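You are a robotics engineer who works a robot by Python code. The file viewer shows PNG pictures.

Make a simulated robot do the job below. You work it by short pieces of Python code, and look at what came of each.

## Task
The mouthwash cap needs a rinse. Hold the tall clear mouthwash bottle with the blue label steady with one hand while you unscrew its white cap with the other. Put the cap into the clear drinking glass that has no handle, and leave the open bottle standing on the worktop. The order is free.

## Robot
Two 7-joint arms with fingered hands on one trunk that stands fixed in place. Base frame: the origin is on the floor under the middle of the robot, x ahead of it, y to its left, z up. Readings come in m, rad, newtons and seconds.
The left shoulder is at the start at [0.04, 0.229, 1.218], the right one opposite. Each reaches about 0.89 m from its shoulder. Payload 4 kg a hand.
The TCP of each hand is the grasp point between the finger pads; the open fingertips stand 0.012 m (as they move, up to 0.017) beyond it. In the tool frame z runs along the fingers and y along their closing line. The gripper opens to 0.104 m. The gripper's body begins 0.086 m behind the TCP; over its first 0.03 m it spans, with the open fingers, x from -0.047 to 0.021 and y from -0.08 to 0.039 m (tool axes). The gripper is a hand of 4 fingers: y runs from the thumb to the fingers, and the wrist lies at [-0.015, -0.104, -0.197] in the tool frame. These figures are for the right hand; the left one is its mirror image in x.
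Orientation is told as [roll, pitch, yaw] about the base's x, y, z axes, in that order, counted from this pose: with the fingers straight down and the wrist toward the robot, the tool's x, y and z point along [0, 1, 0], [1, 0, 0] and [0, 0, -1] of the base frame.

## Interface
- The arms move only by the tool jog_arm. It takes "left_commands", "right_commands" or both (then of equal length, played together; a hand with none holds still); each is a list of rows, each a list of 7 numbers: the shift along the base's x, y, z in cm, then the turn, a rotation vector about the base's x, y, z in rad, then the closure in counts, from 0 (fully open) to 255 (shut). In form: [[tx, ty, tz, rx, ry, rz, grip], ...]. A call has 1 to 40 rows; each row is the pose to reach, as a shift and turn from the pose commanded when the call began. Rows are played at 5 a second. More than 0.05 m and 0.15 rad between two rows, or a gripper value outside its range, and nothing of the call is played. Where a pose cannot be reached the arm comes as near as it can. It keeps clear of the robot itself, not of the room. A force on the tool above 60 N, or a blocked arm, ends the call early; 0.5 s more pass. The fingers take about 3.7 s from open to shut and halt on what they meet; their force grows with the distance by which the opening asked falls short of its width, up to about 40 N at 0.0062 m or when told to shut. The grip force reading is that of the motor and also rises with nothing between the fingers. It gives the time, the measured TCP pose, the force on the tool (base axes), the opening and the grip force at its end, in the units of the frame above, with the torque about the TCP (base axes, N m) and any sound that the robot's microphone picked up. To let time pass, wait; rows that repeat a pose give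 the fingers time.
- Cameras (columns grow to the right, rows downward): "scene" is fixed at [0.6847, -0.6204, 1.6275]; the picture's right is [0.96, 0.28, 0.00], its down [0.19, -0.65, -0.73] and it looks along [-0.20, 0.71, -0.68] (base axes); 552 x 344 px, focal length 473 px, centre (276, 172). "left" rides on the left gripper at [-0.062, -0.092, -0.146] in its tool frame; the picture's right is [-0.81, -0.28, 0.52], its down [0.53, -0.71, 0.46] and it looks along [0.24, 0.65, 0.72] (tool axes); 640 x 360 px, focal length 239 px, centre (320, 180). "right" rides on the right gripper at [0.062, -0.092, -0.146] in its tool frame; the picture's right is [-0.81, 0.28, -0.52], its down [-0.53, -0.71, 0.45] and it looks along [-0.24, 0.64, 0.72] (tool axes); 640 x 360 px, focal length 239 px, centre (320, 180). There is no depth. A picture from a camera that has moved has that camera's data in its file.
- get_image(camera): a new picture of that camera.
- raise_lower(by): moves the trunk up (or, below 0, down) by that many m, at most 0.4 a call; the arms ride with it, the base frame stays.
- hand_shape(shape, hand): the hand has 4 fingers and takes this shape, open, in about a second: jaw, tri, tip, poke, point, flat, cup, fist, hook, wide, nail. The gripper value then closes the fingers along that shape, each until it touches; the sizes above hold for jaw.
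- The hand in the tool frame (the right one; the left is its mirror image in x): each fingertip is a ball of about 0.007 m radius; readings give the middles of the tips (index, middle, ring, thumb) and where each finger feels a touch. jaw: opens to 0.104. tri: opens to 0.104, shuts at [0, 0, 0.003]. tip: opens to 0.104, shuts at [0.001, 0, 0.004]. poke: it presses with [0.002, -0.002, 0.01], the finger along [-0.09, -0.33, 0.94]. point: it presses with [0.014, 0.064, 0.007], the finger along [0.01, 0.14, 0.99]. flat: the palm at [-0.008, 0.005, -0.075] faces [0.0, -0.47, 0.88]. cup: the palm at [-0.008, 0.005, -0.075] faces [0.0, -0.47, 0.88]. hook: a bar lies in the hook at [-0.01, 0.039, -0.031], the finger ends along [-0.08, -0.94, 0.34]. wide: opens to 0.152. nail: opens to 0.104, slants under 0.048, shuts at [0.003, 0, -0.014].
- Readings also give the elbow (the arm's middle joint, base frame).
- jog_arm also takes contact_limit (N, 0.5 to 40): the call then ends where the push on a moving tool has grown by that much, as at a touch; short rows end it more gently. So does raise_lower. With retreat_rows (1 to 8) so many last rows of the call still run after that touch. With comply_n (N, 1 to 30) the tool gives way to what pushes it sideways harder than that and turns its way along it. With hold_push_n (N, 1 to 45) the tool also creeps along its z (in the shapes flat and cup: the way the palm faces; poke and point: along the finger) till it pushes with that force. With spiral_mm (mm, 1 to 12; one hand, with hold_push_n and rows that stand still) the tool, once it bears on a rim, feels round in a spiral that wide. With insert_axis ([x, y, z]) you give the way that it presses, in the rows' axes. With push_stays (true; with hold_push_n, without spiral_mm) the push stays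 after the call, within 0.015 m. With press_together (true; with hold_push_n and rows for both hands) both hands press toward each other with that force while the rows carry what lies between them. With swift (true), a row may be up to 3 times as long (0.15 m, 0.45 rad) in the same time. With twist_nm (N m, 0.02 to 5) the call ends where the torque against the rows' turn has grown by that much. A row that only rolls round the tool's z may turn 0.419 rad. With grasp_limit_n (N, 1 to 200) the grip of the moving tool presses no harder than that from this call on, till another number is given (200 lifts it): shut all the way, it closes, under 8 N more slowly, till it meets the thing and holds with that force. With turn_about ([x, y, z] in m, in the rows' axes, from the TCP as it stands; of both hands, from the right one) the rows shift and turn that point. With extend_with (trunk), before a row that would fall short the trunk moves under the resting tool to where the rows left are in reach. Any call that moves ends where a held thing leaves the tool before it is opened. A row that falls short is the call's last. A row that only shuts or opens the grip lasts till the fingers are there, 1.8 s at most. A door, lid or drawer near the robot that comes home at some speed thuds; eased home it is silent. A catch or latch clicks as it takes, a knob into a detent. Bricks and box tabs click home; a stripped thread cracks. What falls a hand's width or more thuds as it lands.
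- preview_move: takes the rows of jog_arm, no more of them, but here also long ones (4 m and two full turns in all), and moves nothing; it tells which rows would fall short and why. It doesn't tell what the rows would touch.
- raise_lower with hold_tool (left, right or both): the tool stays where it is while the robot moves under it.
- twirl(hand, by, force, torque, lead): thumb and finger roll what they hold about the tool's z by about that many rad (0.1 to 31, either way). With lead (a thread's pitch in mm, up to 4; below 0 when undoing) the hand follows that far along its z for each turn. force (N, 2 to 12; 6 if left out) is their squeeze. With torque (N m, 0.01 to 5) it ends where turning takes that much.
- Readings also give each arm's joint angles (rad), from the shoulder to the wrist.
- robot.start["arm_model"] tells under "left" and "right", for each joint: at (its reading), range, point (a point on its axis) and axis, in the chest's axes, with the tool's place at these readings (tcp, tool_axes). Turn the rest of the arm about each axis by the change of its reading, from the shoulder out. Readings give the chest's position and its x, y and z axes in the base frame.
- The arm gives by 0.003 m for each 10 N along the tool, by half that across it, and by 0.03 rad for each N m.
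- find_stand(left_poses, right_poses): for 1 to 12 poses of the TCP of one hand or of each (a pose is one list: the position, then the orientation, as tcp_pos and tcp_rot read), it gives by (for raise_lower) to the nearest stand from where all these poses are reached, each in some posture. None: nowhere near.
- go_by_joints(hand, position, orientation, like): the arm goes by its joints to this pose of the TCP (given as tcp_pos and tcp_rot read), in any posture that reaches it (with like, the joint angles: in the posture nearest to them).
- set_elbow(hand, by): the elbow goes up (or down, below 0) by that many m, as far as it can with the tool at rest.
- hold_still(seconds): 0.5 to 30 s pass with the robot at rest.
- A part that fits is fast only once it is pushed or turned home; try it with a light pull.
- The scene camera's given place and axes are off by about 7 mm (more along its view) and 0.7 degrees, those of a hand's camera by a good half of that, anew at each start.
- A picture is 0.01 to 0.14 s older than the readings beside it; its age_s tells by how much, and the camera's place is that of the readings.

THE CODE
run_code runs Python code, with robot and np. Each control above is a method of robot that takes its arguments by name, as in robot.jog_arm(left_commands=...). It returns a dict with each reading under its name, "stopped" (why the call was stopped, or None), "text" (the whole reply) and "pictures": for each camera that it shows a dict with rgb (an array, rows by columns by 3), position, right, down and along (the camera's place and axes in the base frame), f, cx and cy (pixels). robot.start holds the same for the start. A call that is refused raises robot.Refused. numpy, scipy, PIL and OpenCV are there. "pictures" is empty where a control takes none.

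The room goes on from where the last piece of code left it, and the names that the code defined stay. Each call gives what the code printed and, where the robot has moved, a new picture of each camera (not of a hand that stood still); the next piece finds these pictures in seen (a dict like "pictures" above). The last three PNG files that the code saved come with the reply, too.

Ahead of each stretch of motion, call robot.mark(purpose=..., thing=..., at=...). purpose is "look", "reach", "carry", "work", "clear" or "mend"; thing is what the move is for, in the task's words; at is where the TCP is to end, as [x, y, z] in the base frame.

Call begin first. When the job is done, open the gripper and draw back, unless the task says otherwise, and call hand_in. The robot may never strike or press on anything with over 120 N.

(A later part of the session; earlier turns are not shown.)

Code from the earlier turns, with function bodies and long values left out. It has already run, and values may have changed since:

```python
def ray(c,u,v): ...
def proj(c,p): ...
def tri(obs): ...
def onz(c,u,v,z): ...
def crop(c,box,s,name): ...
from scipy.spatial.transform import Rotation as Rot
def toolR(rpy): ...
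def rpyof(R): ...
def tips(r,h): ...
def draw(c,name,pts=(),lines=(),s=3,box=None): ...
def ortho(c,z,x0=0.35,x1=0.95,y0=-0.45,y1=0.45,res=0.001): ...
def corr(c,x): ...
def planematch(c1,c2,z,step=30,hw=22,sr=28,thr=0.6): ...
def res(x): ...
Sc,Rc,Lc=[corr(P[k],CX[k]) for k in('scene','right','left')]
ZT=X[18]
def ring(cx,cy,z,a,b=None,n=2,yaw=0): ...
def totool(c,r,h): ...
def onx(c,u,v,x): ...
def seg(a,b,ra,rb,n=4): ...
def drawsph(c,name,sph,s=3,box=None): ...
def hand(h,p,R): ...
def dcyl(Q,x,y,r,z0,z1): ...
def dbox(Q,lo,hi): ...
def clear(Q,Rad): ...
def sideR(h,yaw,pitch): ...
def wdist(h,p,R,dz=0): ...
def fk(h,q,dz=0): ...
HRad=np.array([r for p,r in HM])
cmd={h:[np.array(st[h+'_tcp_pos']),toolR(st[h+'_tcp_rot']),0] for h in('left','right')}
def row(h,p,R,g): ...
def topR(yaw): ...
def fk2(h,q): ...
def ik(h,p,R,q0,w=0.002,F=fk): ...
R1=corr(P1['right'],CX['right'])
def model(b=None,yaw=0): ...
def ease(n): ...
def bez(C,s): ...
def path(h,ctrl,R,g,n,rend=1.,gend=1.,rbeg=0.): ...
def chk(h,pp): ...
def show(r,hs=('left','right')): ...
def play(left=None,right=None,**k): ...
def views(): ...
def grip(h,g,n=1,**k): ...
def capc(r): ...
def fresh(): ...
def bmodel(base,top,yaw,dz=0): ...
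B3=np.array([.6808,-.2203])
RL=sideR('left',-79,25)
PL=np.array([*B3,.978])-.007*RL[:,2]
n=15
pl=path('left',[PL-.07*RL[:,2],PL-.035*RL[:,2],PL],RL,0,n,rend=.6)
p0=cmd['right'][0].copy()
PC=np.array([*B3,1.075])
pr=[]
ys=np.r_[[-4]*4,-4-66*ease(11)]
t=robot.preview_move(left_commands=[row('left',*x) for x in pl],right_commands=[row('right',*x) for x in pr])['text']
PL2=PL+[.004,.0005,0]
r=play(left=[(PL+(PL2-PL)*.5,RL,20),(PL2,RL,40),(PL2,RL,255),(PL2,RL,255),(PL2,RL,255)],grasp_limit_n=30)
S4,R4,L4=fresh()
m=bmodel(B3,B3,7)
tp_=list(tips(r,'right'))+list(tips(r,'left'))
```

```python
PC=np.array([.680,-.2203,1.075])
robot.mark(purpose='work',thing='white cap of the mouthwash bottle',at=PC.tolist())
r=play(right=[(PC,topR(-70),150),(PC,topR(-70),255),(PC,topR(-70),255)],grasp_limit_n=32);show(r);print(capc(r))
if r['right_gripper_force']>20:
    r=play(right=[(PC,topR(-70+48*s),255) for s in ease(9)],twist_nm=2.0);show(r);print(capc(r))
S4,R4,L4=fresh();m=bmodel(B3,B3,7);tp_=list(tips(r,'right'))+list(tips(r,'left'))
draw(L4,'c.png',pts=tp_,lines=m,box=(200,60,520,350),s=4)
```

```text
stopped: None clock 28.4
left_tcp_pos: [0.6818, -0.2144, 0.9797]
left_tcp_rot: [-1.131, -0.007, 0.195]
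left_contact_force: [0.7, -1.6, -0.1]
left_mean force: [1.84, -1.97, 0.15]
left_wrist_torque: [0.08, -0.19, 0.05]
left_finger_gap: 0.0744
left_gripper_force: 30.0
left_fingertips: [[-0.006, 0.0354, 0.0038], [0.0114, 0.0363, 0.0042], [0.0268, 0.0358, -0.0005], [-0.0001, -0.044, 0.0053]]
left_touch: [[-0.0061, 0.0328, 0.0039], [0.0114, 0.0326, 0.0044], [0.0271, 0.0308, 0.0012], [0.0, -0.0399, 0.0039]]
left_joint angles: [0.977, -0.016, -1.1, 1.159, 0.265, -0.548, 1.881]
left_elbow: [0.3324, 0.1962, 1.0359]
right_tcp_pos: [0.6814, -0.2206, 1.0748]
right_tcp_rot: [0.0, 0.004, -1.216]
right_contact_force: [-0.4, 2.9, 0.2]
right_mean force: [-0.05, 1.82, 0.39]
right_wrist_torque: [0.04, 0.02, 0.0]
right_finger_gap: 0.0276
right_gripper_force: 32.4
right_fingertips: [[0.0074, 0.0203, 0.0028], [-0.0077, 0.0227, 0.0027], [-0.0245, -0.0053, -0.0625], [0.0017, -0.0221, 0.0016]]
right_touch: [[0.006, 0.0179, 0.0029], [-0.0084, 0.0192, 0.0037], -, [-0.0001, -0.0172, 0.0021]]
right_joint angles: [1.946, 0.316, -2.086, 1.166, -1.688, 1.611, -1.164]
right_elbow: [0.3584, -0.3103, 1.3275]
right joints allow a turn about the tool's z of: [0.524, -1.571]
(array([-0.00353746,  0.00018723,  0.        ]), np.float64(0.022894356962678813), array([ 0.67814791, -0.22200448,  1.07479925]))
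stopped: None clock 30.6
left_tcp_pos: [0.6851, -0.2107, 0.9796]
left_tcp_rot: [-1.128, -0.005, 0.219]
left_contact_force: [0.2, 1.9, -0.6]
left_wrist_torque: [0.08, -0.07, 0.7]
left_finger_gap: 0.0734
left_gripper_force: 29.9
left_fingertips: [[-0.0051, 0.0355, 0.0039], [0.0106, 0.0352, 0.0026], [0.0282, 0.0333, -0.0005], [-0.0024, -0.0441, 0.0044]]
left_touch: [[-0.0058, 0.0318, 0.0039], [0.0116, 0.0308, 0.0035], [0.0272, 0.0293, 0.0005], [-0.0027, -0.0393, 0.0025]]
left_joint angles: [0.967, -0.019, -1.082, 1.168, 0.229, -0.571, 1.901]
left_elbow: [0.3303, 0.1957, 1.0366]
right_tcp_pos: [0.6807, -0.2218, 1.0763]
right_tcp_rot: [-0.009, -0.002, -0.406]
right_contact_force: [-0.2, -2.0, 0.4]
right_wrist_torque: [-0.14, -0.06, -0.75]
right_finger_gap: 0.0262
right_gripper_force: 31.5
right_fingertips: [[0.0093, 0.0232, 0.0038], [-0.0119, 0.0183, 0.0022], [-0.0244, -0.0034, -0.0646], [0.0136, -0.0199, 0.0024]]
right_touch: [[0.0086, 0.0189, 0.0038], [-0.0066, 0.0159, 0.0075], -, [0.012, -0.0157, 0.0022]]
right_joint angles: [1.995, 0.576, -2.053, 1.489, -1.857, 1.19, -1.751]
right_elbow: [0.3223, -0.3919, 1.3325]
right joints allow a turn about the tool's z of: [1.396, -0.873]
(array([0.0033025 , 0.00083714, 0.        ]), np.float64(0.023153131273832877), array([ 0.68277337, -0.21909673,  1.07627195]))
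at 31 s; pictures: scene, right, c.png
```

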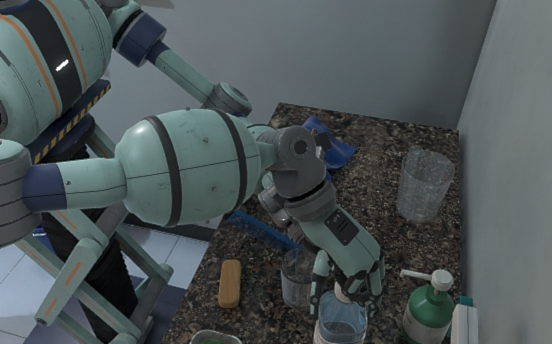

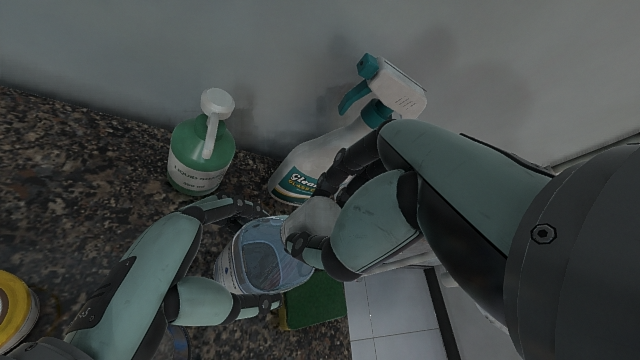

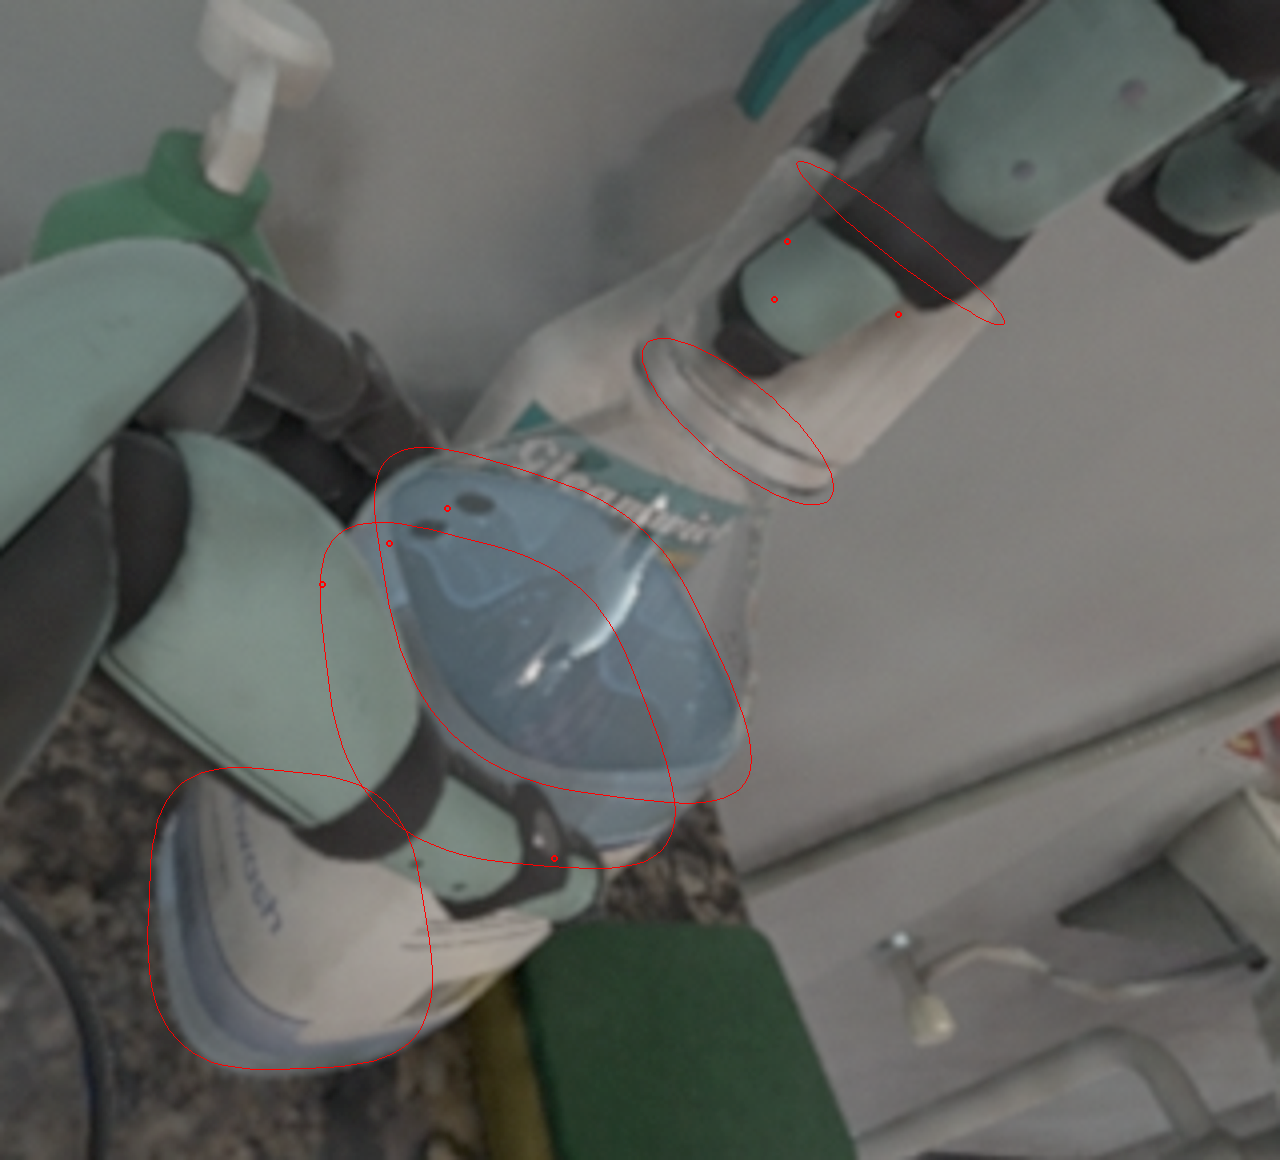

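```python
r=play(right=[(PC+[0,0,.0005*s],topR(-22+48*s),255) for s in ease(9)],twist_nm=2.0);show(r);print(capc(r))
S4,R4,L4=fresh();m=bmodel(B3,B3,7);tp_=list(tips(r,'right'))+list(tips(r,'left'))
draw(L4,'c.png',pts=tp_,lines=m,box=(200,60,520,350),s=4)
```

```text
stopped: None clock 32.8
left_tcp_pos: [0.6811, -0.2133, 0.9807]
left_tcp_rot: [-1.131, 0.003, 0.195]
left_contact_force: [2.9, 1.9, 0.7]
left_wrist_torque: [-0.07, 0.15, 0.05]
left_finger_gap: 0.0739
left_gripper_force: 29.7
left_fingertips: [[-0.006, 0.036, 0.0039], [0.0112, 0.0364, 0.0052], [0.0281, 0.0341, -0.0002], [0.0012, -0.0438, 0.0046]]
left_touch: [[-0.0062, 0.0317, 0.0042], [0.0111, 0.0307, 0.0034], [0.0277, 0.0299, 0.0008], [0.0014, -0.0394, 0.0054]]
left_joint angles: [0.984, -0.012, -1.103, 1.159, 0.286, -0.552, 1.876]
left_elbow: [0.3315, 0.1997, 1.0394]
right_tcp_pos: [0.6798, -0.2213, 1.0761]
right_tcp_rot: [0.003, -0.001, 0.459]
right_contact_force: [-3.4, -1.6, 0.2]
right_wrist_torque: [-0.02, 0.11, 0.06]
right_finger_gap: 0.025
right_gripper_force: 31.9
right_fingertips: [[0.009, 0.0184, 0.0027], [-0.0086, 0.0214, 0.0025], [-0.0244, -0.0034, -0.0646], [0.0004, -0.0222, 0.0034]]
right_touch: [[0.007, 0.0159, 0.0034], [-0.008, 0.0185, 0.0025], -, [-0.0001, -0.0188, 0.003]]
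right_joint angles: [1.876, 0.749, -1.874, 1.417, -1.477, 0.867, -2.922]
right_elbow: [0.3019, -0.4443, 1.2884]
right joints allow a turn about the tool's z of: [2.269, 0.0]
(array([-0.0032296 , -0.00022033,  0.        ]), np.float64(0.022277339923680684), array([ 0.68103336, -0.22429293,  1.07609009]))
at 33 s; pictures: scene, right, c.png
```

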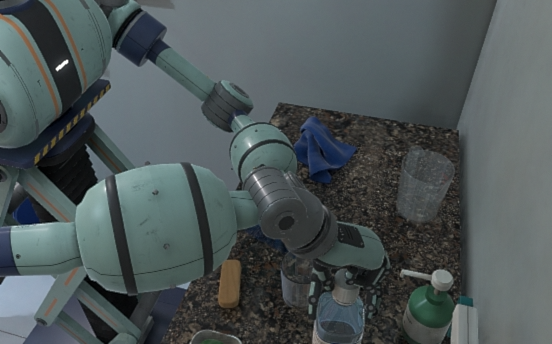

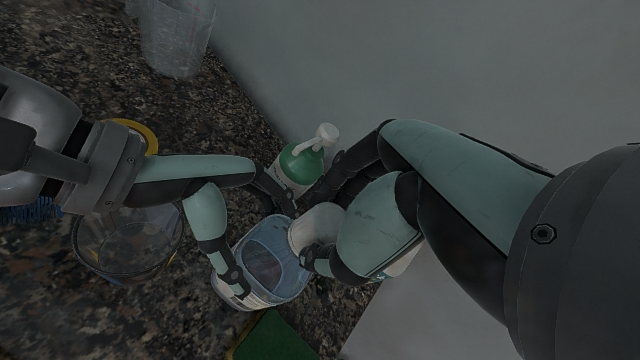

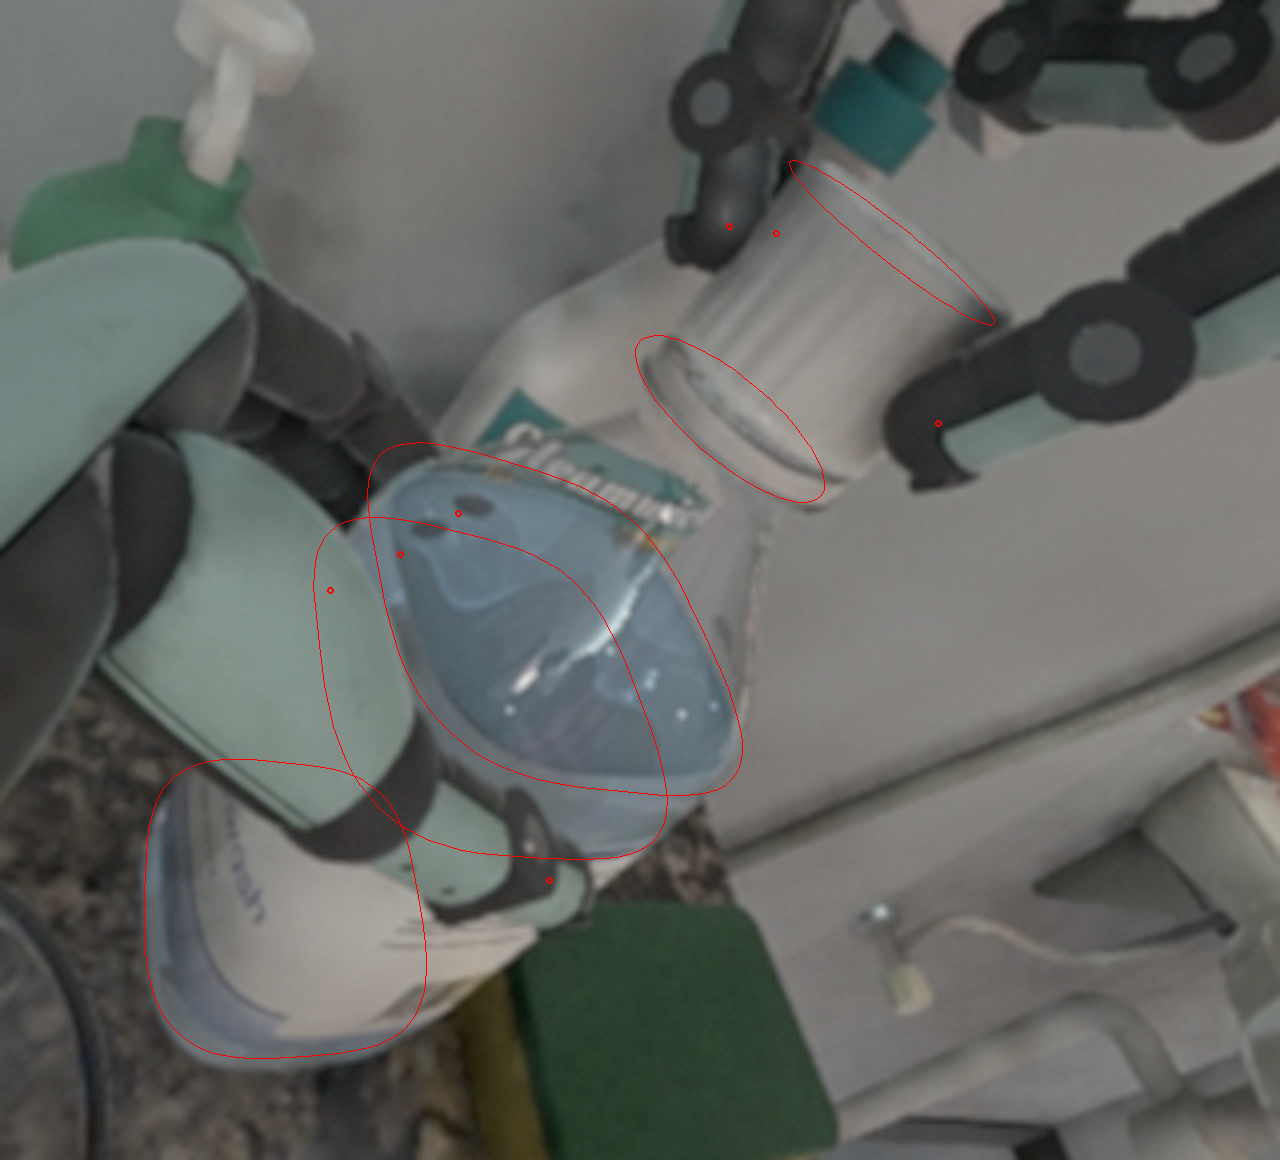

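```python
def stroke(z,rise=.003,y0=-80,y1=26):
    p0=cmd['right'][0].copy();pc=np.array([.680,-.2207,z])
    robot.mark(purpose='work',thing='white cap of the mouthwash bottle',at=(pc+[0,0,rise]).tolist())
    pr=[(p0,topR(y1),135)]+[(p0+(pc-p0)*s,topR(y1+(y0-y1)*s),135) for s in ease(9)]+[(pc,topR(y0),255)]*2
    r=play(right=pr,grasp_limit_n=15)
    print('grip',r['stopped'],r['right_gripper_force'],r['right_tcp_pos'],r['right_contact_force'],capc(r))
    if r['stopped'] or r['right_gripper_force']<8: return r
    r=play(right=[(pc+[0,0,rise*s],topR(y0+(y1-y0)*s),255) for s in ease(11)]+[(pc+[0,0,rise],topR(y1),255)],twist_nm=1.0)
    show(r);print(capc(r));return r
print(robot.preview_move(right_commands=[row('right',[.68,-.2207,1.079],topR(-80),135)])['text'])
r=stroke(1.078)
S4,R4,L4=fresh()
draw(L4,'c.png',box=(200,60,520,350),s=4)
```

```text
every row is in reach
right fingertips at the last pose, as now bent (base frame): [[0.692, -0.238, 1.076], [0.675, -0.243, 1.076], [0.655, -0.221, 1.144], [0.677, -0.198, 1.076]]
grip None 10.9 [0.6788, -0.2218, 1.0782] [0.3, -0.9, 0.2] (array([-0.00101973,  0.00085065,  0.        ]), np.float64(0.0230943348532205), array([ 0.67794476, -0.22281589,  1.07819915]))
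stopped: None clock 40.6
left_tcp_pos: [0.6831, -0.2131, 0.9805]
left_tcp_rot: [-1.131, -0.003, 0.197]
left_contact_force: [2.7, 1.3, 0.4]
left_wrist_torque: [-0.02, -0.06, 0.04]
left_finger_gap: 0.0733
left_gripper_force: 30.0
left_fingertips: [[-0.0057, 0.0352, 0.0043], [0.0108, 0.0351, 0.0037], [0.0282, 0.0339, 0.0003], [-0.0009, -0.0444, 0.0055]]
left_touch: [[-0.0058, 0.0311, 0.0053], [0.0114, 0.0301, 0.0045], [0.0267, 0.0289, 0.0003], [-0.0007, -0.0401, 0.0043]]
left_joint angles: [0.979, -0.014, -1.1, 1.157, 0.271, -0.55, 1.88]
left_elbow: [0.3327, 0.1951, 1.0366]
right_tcp_pos: [0.6803, -0.2218, 1.0804]
right_tcp_rot: [0.001, 0.001, 0.452]
right_contact_force: [-2.2, -1.0, -1.4]
right_wrist_torque: [-0.05, 0.07, -0.03]
right_finger_gap: 0.0291
right_gripper_force: 15.6
right_fingertips: [[0.0095, 0.0207, 0.0042], [-0.0088, 0.0224, 0.0043], [-0.0252, -0.0044, -0.0661], [0.0004, -0.0222, 0.0034]]
right_touch: [[0.0068, 0.0164, 0.0033], [-0.0086, 0.0175, 0.0044], -, [-0.0015, -0.0185, 0.0028]]
right_joint angles: [1.878, 0.745, -1.864, 1.408, -1.478, 0.885, -2.918]
right_elbow: [0.3029, -0.4399, 1.2969]
right joints allow a turn about the tool's z of: [2.269, 0.0]
(array([-0.00159266,  0.00063784,  0.        ]), np.float64(0.02292460448313789), array([ 0.6815694 , -0.22295413,  1.08039777]))
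at 41 s; pictures: scene, right, c.png
```

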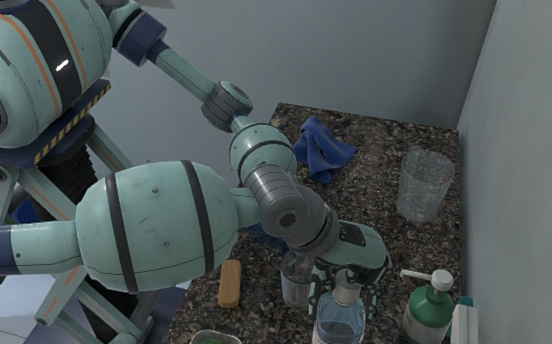

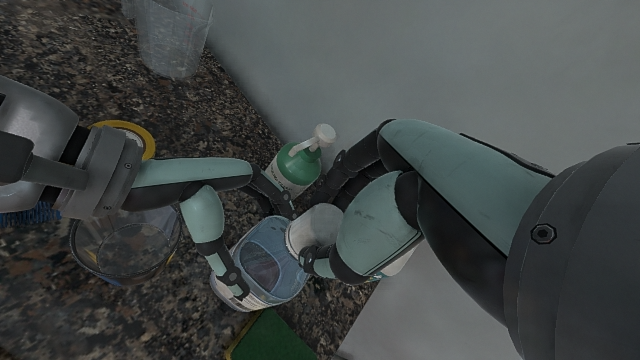

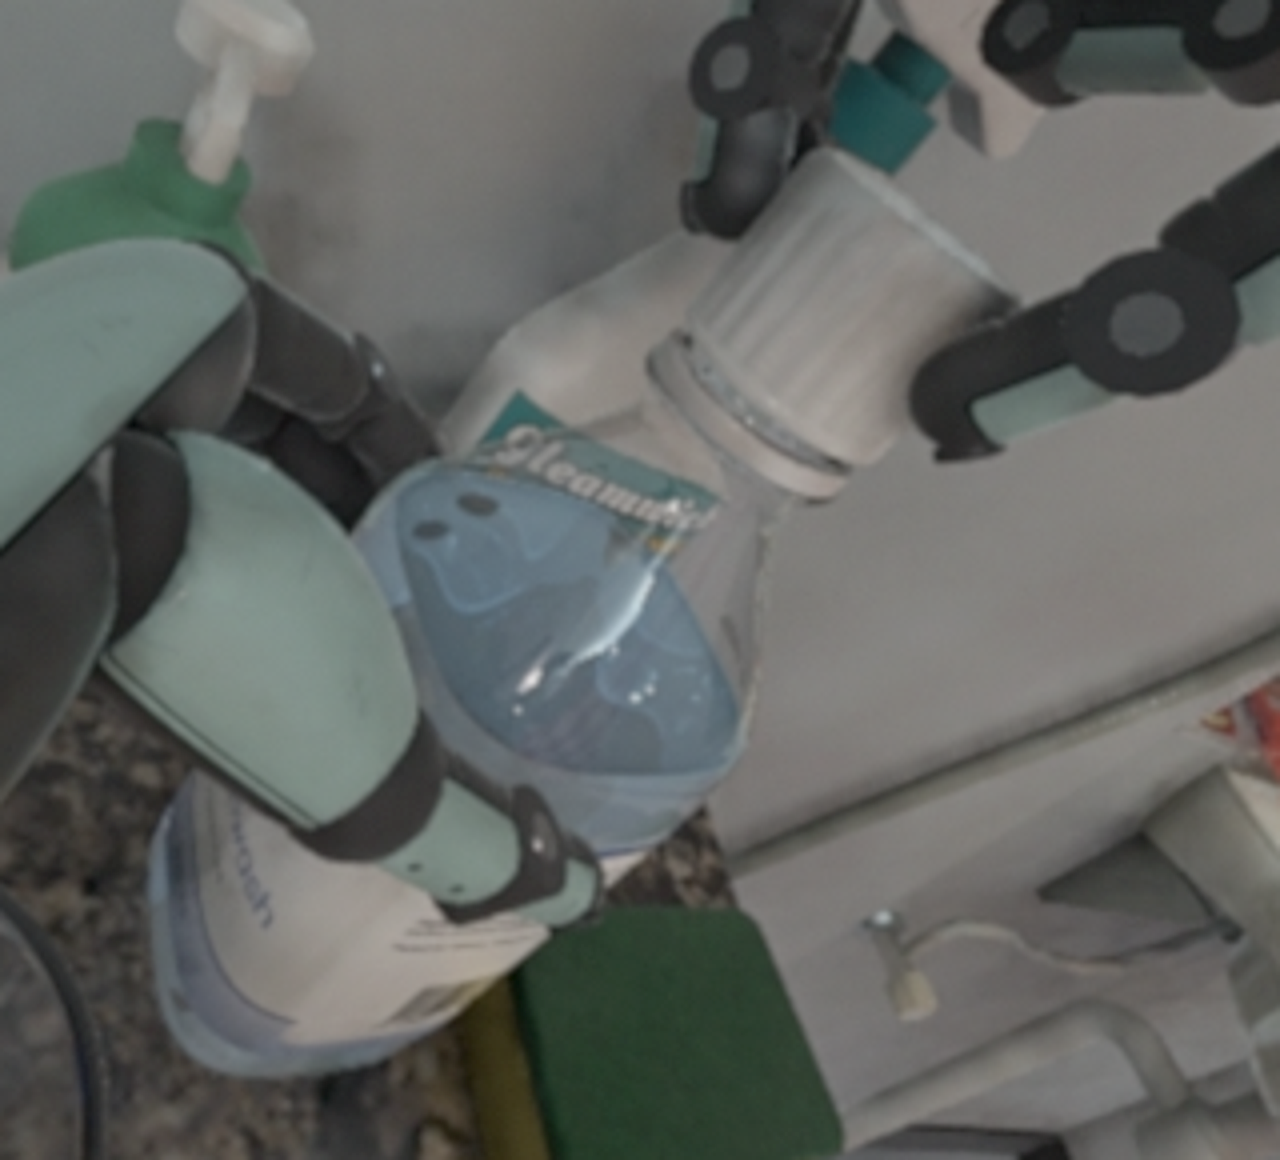

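```python
r=stroke(1.081,.005)
S4,R4,L4=fresh()
draw(L4,'c.png',box=(200,60,520,350),s=4)
```

```text
grip None 10.6 [0.6809, -0.2219, 1.0819] [0.3, 0.0, 0.6] (array([-0.00161818,  0.00129922,  0.        ]), np.float64(0.023585722868292983), array([ 0.67953711, -0.22346493,  1.0818974 ]))
stopped: None clock 49.3
left_tcp_pos: [0.6815, -0.213, 0.9812]
left_tcp_rot: [-1.133, -0.005, 0.196]
left_contact_force: [1.0, 0.7, -0.6]
left_wrist_torque: [-0.05, -0.07, -0.01]
left_finger_gap: 0.0727
left_gripper_force: 29.8
left_fingertips: [[-0.0051, 0.0352, 0.0041], [0.0108, 0.0351, 0.0037], [0.0282, 0.0339, 0.0003], [0.0001, -0.045, 0.0049]]
left_touch: [[-0.0066, 0.0306, 0.0035], [0.0107, 0.0299, 0.0038], [0.0265, 0.0288, 0.0006], [0.0002, -0.0389, 0.0035]]
left_joint angles: [0.977, -0.014, -1.1, 1.157, 0.271, -0.546, 1.88]
left_elbow: [0.3323, 0.1982, 1.0394]
right_tcp_pos: [0.6809, -0.2211, 1.0851]
right_tcp_rot: [0.001, -0.001, 0.45]
right_contact_force: [-1.6, 0.8, 1.2]
right_wrist_torque: [-0.01, 0.01, 0.01]
right_finger_gap: 0.0306
right_gripper_force: 11.1
right_fingertips: [[0.0085, 0.0214, 0.0038], [-0.0092, 0.0216, 0.0039], [-0.025, -0.0045, -0.0652], [0.001, -0.0246, 0.0031]]
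right_touch: [[0.0068, 0.0165, 0.004], [-0.0078, 0.0178, 0.0039], -, [-0.0012, -0.0177, 0.0026]]
right_joint angles: [1.89, 0.747, -1.873, 1.414, -1.473, 0.883, -2.913]
right_elbow: [0.3025, -0.4438, 1.296]
right joints allow a turn about the tool's z of: [2.269, 0.0]
(array([-0.00060116, -0.00072753,  0.        ]), np.float64(0.023926107162606295), array([ 0.68050638, -0.22195776,  1.08509867]))
at 49 s; pictures: scene, right, c.png
```

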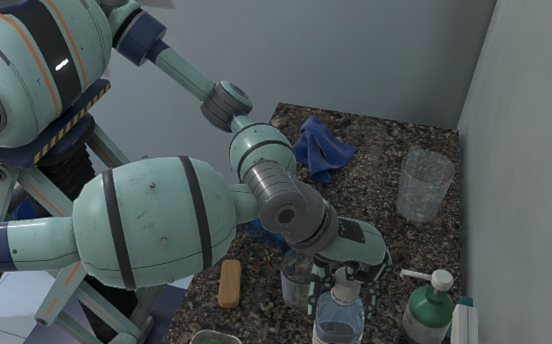

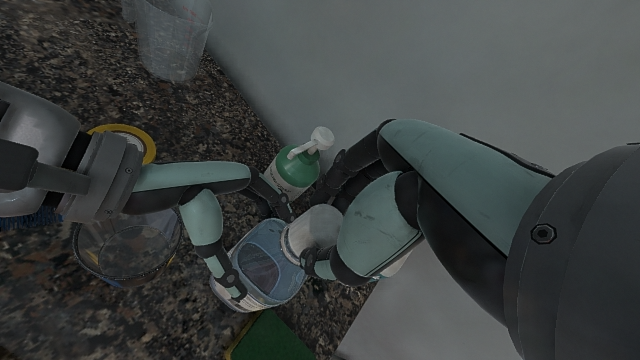

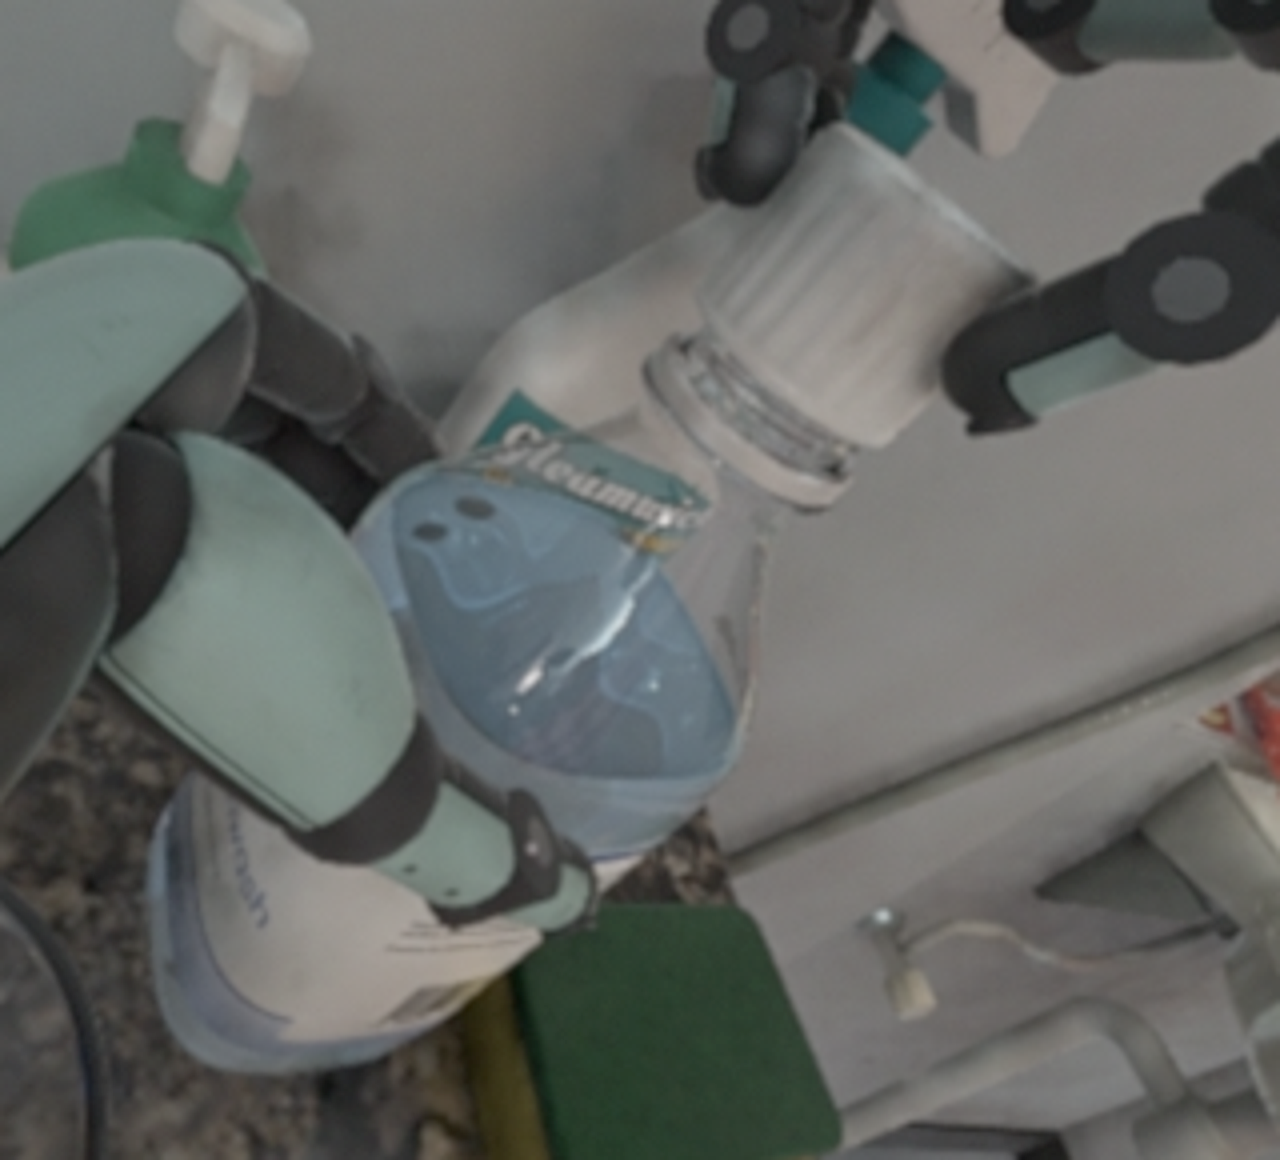

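```python
p0=cmd['right'][0].copy();pt=p0+[0,0,.035]
robot.mark(purpose='carry',thing='white cap',at=pt.tolist())
r=play(right=path('right',[pt],topR(26),255,5),contact_limit=5);show(r);print(capc(r))
S4,R4,L4=fresh();B4=np.array([.680,-.2215]);m=bmodel(B4,B4,11)[1:]+[ring(.5985,-.1232,.9597,.039)]
draw(R4,'a.png',lines=m,box=(50,150,380,340),s=4)
draw(S4,'b.png',lines=m,box=(250,200,460,344),s=6)
draw(L4,'c.png',lines=m,box=(120,20,560,360),s=3)
```

```text
stopped: None clock 51.1
left_tcp_pos: [0.6811, -0.2128, 0.9811]
left_tcp_rot: [-1.132, -0.003, 0.194]
left_contact_force: [-0.6, 0.3, 0.7]
left_wrist_torque: [0.01, -0.04, -0.02]
left_finger_gap: 0.0728
left_gripper_force: 30.2
left_fingertips: [[-0.0062, 0.0354, 0.0035], [0.0108, 0.0351, 0.0037], [0.0282, 0.0339, 0.0003], [0.0013, -0.0448, 0.0052]]
left_touch: [[-0.0063, 0.0306, 0.0056], [0.0113, 0.0296, 0.0038], [0.0273, 0.0294, 0.0008], [0.0008, -0.0405, 0.0035]]
left_joint angles: [0.979, -0.012, -1.1, 1.162, 0.272, -0.55, 1.88]
left_elbow: [0.3324, 0.1966, 1.0399]
right_tcp_pos: [0.6807, -0.2209, 1.1197]
right_tcp_rot: [0.001, -0.003, 0.45]
right_contact_force: [-0.2, -0.1, 0.5]
right_wrist_torque: [-0.02, 0.0, 0.0]
right_finger_gap: 0.0309
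right_gripper_force: 10.8
right_fingertips: [[0.0085, 0.0214, 0.0038], [-0.0092, 0.0216, 0.0039], [-0.025, -0.0045, -0.0652], [0.001, -0.0246, 0.0031]]
right_touch: [[0.0062, 0.0166, 0.0036], [-0.0082, 0.0181, 0.0039], -, [-0.0008, -0.0185, 0.0027]]
right_joint angles: [1.953, 0.73, -1.873, 1.382, -1.415, 0.935, -2.941]
right_elbow: [0.2992, -0.4406, 1.3102]
right joints allow a turn about the tool's z of: [2.094, 0.0]
(array([-0.00060116, -0.00072753,  0.        ]), np.float64(0.023926107162606295), array([ 0.68030639, -0.22175776,  1.11969722]))
at 51 s; pictures: scene, right, a.png, b.png, c.png
```

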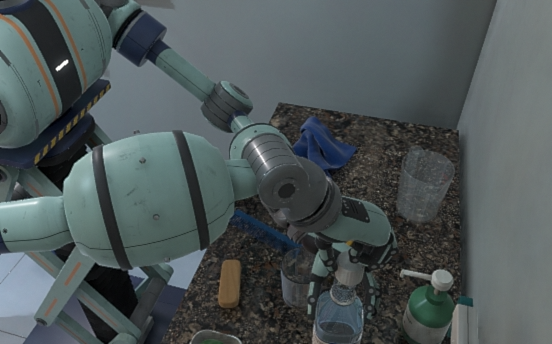

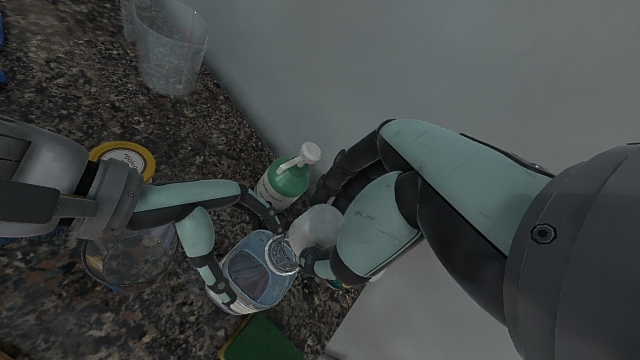

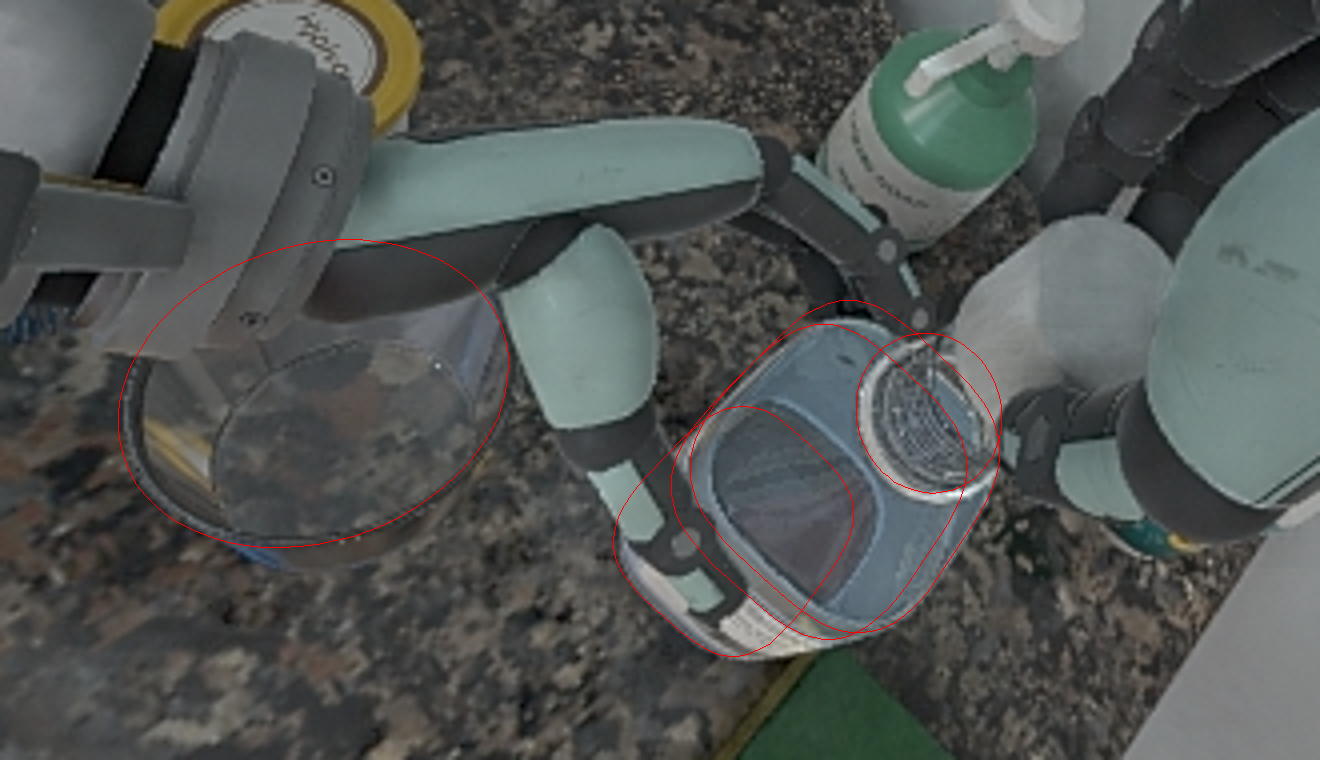

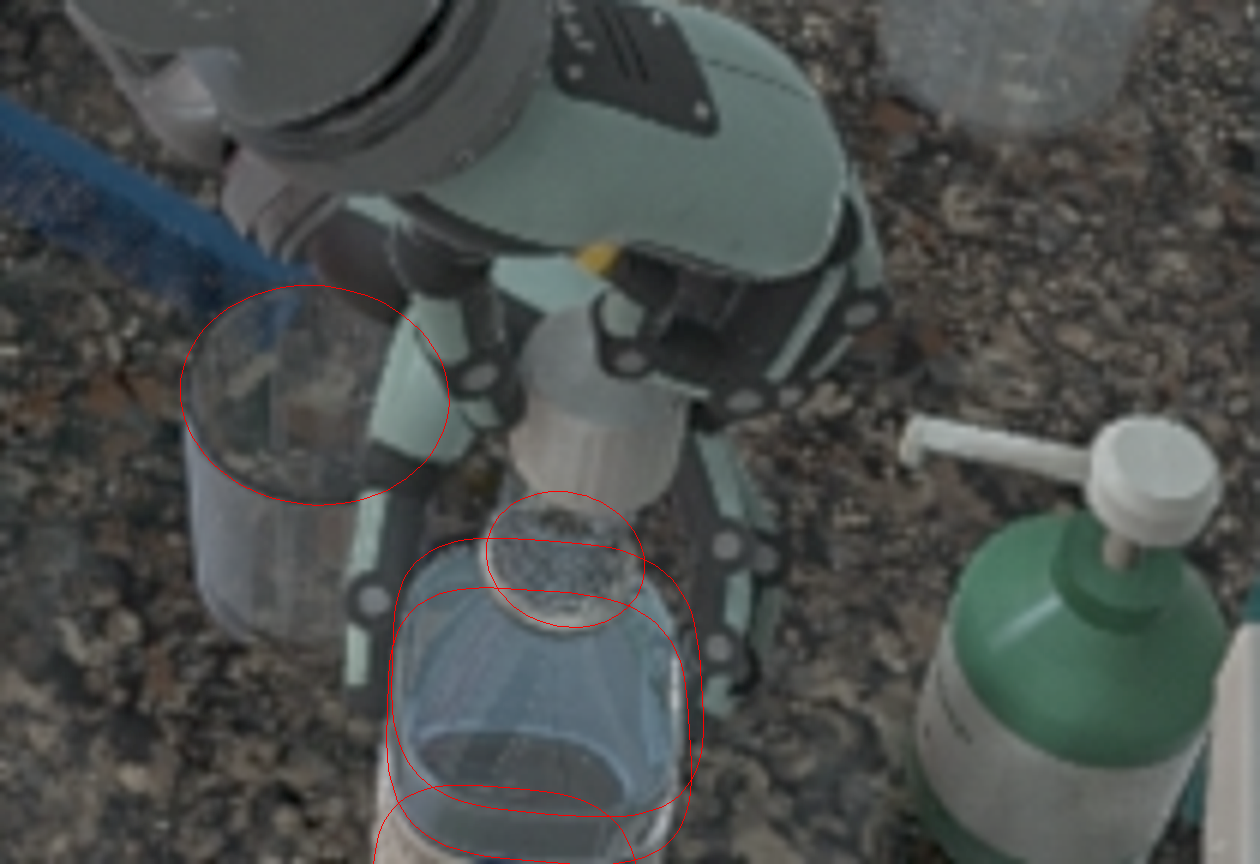

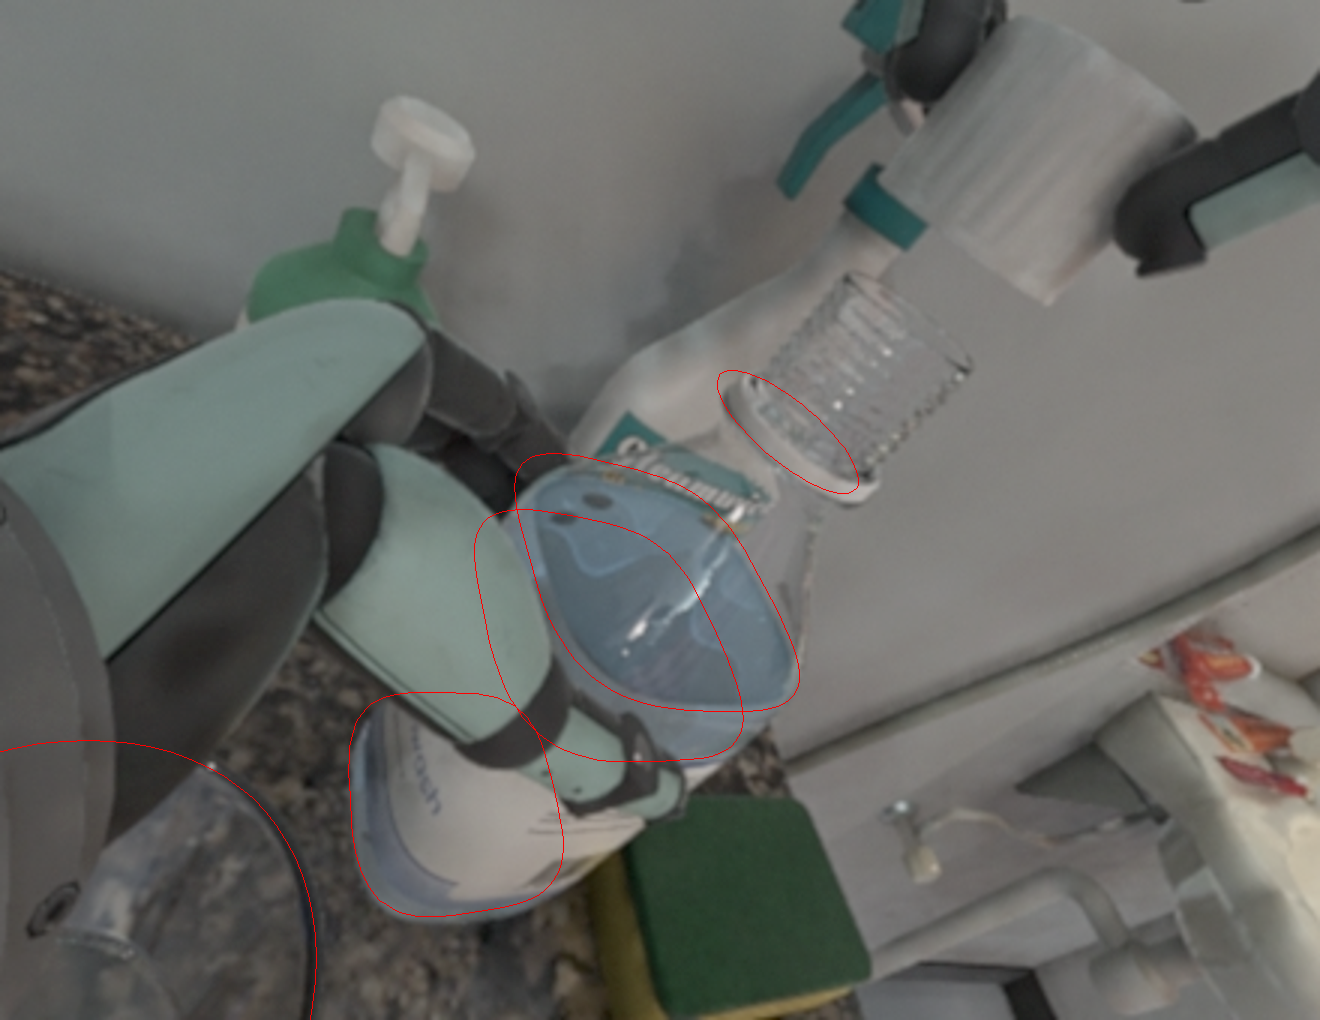

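```python
B5=np.array([.685,-.2125]);PL3=PL2+[.005,.009,0]
save={h:list(v) for h,v in cmd.items()}
cmd['left']=[PL3-.003*RL[:,1],RL,0]
Lrest=np.array([.56,.10,1.13])
pl=path('left',[PL3-.09*RL[:,2]-.008*RL[:,1],PL3-.17*RL[:,2]-.03*RL[:,1],Lrest],sideR('left',-65,25),0,14,rbeg=.2)
print(chk('left',pl))
def dbot(Q,b=B5,yaw=11):
    d=(Q[:,:2]-b)@Rot.from_euler('z',yaw,degrees=True).as_matrix()[:2,:2]
    rr=np.hypot(*d.T);se=(abs(d)**3.3).sum(1)**(1/3.3);R_=rr/se*.038
    Rz=R_+(0.019-R_)*np.clip((Q[:,2]-1.005)/.045,0,1)
    return np.hypot(np.maximum(rr-Rz,0),np.maximum(Q[:,2]-1.084,0))
print([round(float((dbot(hand('left',p,R))-HRad).min()),3) for p,R,g in pl])
cmd.update(save)
G=np.array([.5988,-.1232])
for y in(-30,-10,10,26,40):
    Q=hand('right',np.array([*G,.955]),topR(y));print(y,round(float((dbot(Q)-HRad).min()),3))
# glass: inner rim and floor
m=[ring(*G,.9597,.0385),ring(*G,.9597,.0355),ring(*G,.882,.031)]
draw(R4,'a.png',lines=m,box=(70,190,200,310),s=9)
draw(R1,'b.png',lines=m,box=(70,270,190,360),s=9)
draw(Sc,'c.png',lines=m,box=(270,235,340,315),s=12)
```

```text
{'glass': 0.027, 'tub': 0.071, 'pump': 0.04, 'noz': 0.013, 'spray': 0.071, 'jug': 0.116, 'top': 0.078, 'wall': 0.134, 'sponge': 0.091}
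[0.009, 0.013, 0.018, 0.031, 0.052, 0.08, 0.111, 0.143, 0.174, 0.206, 0.239, 0.27, 0.295, 0.313]
-30 0.007
-10 0.007
10 0.022
26 0.036
40 0.05
at 51 s; pictures: a.png, b.png, c.png
```

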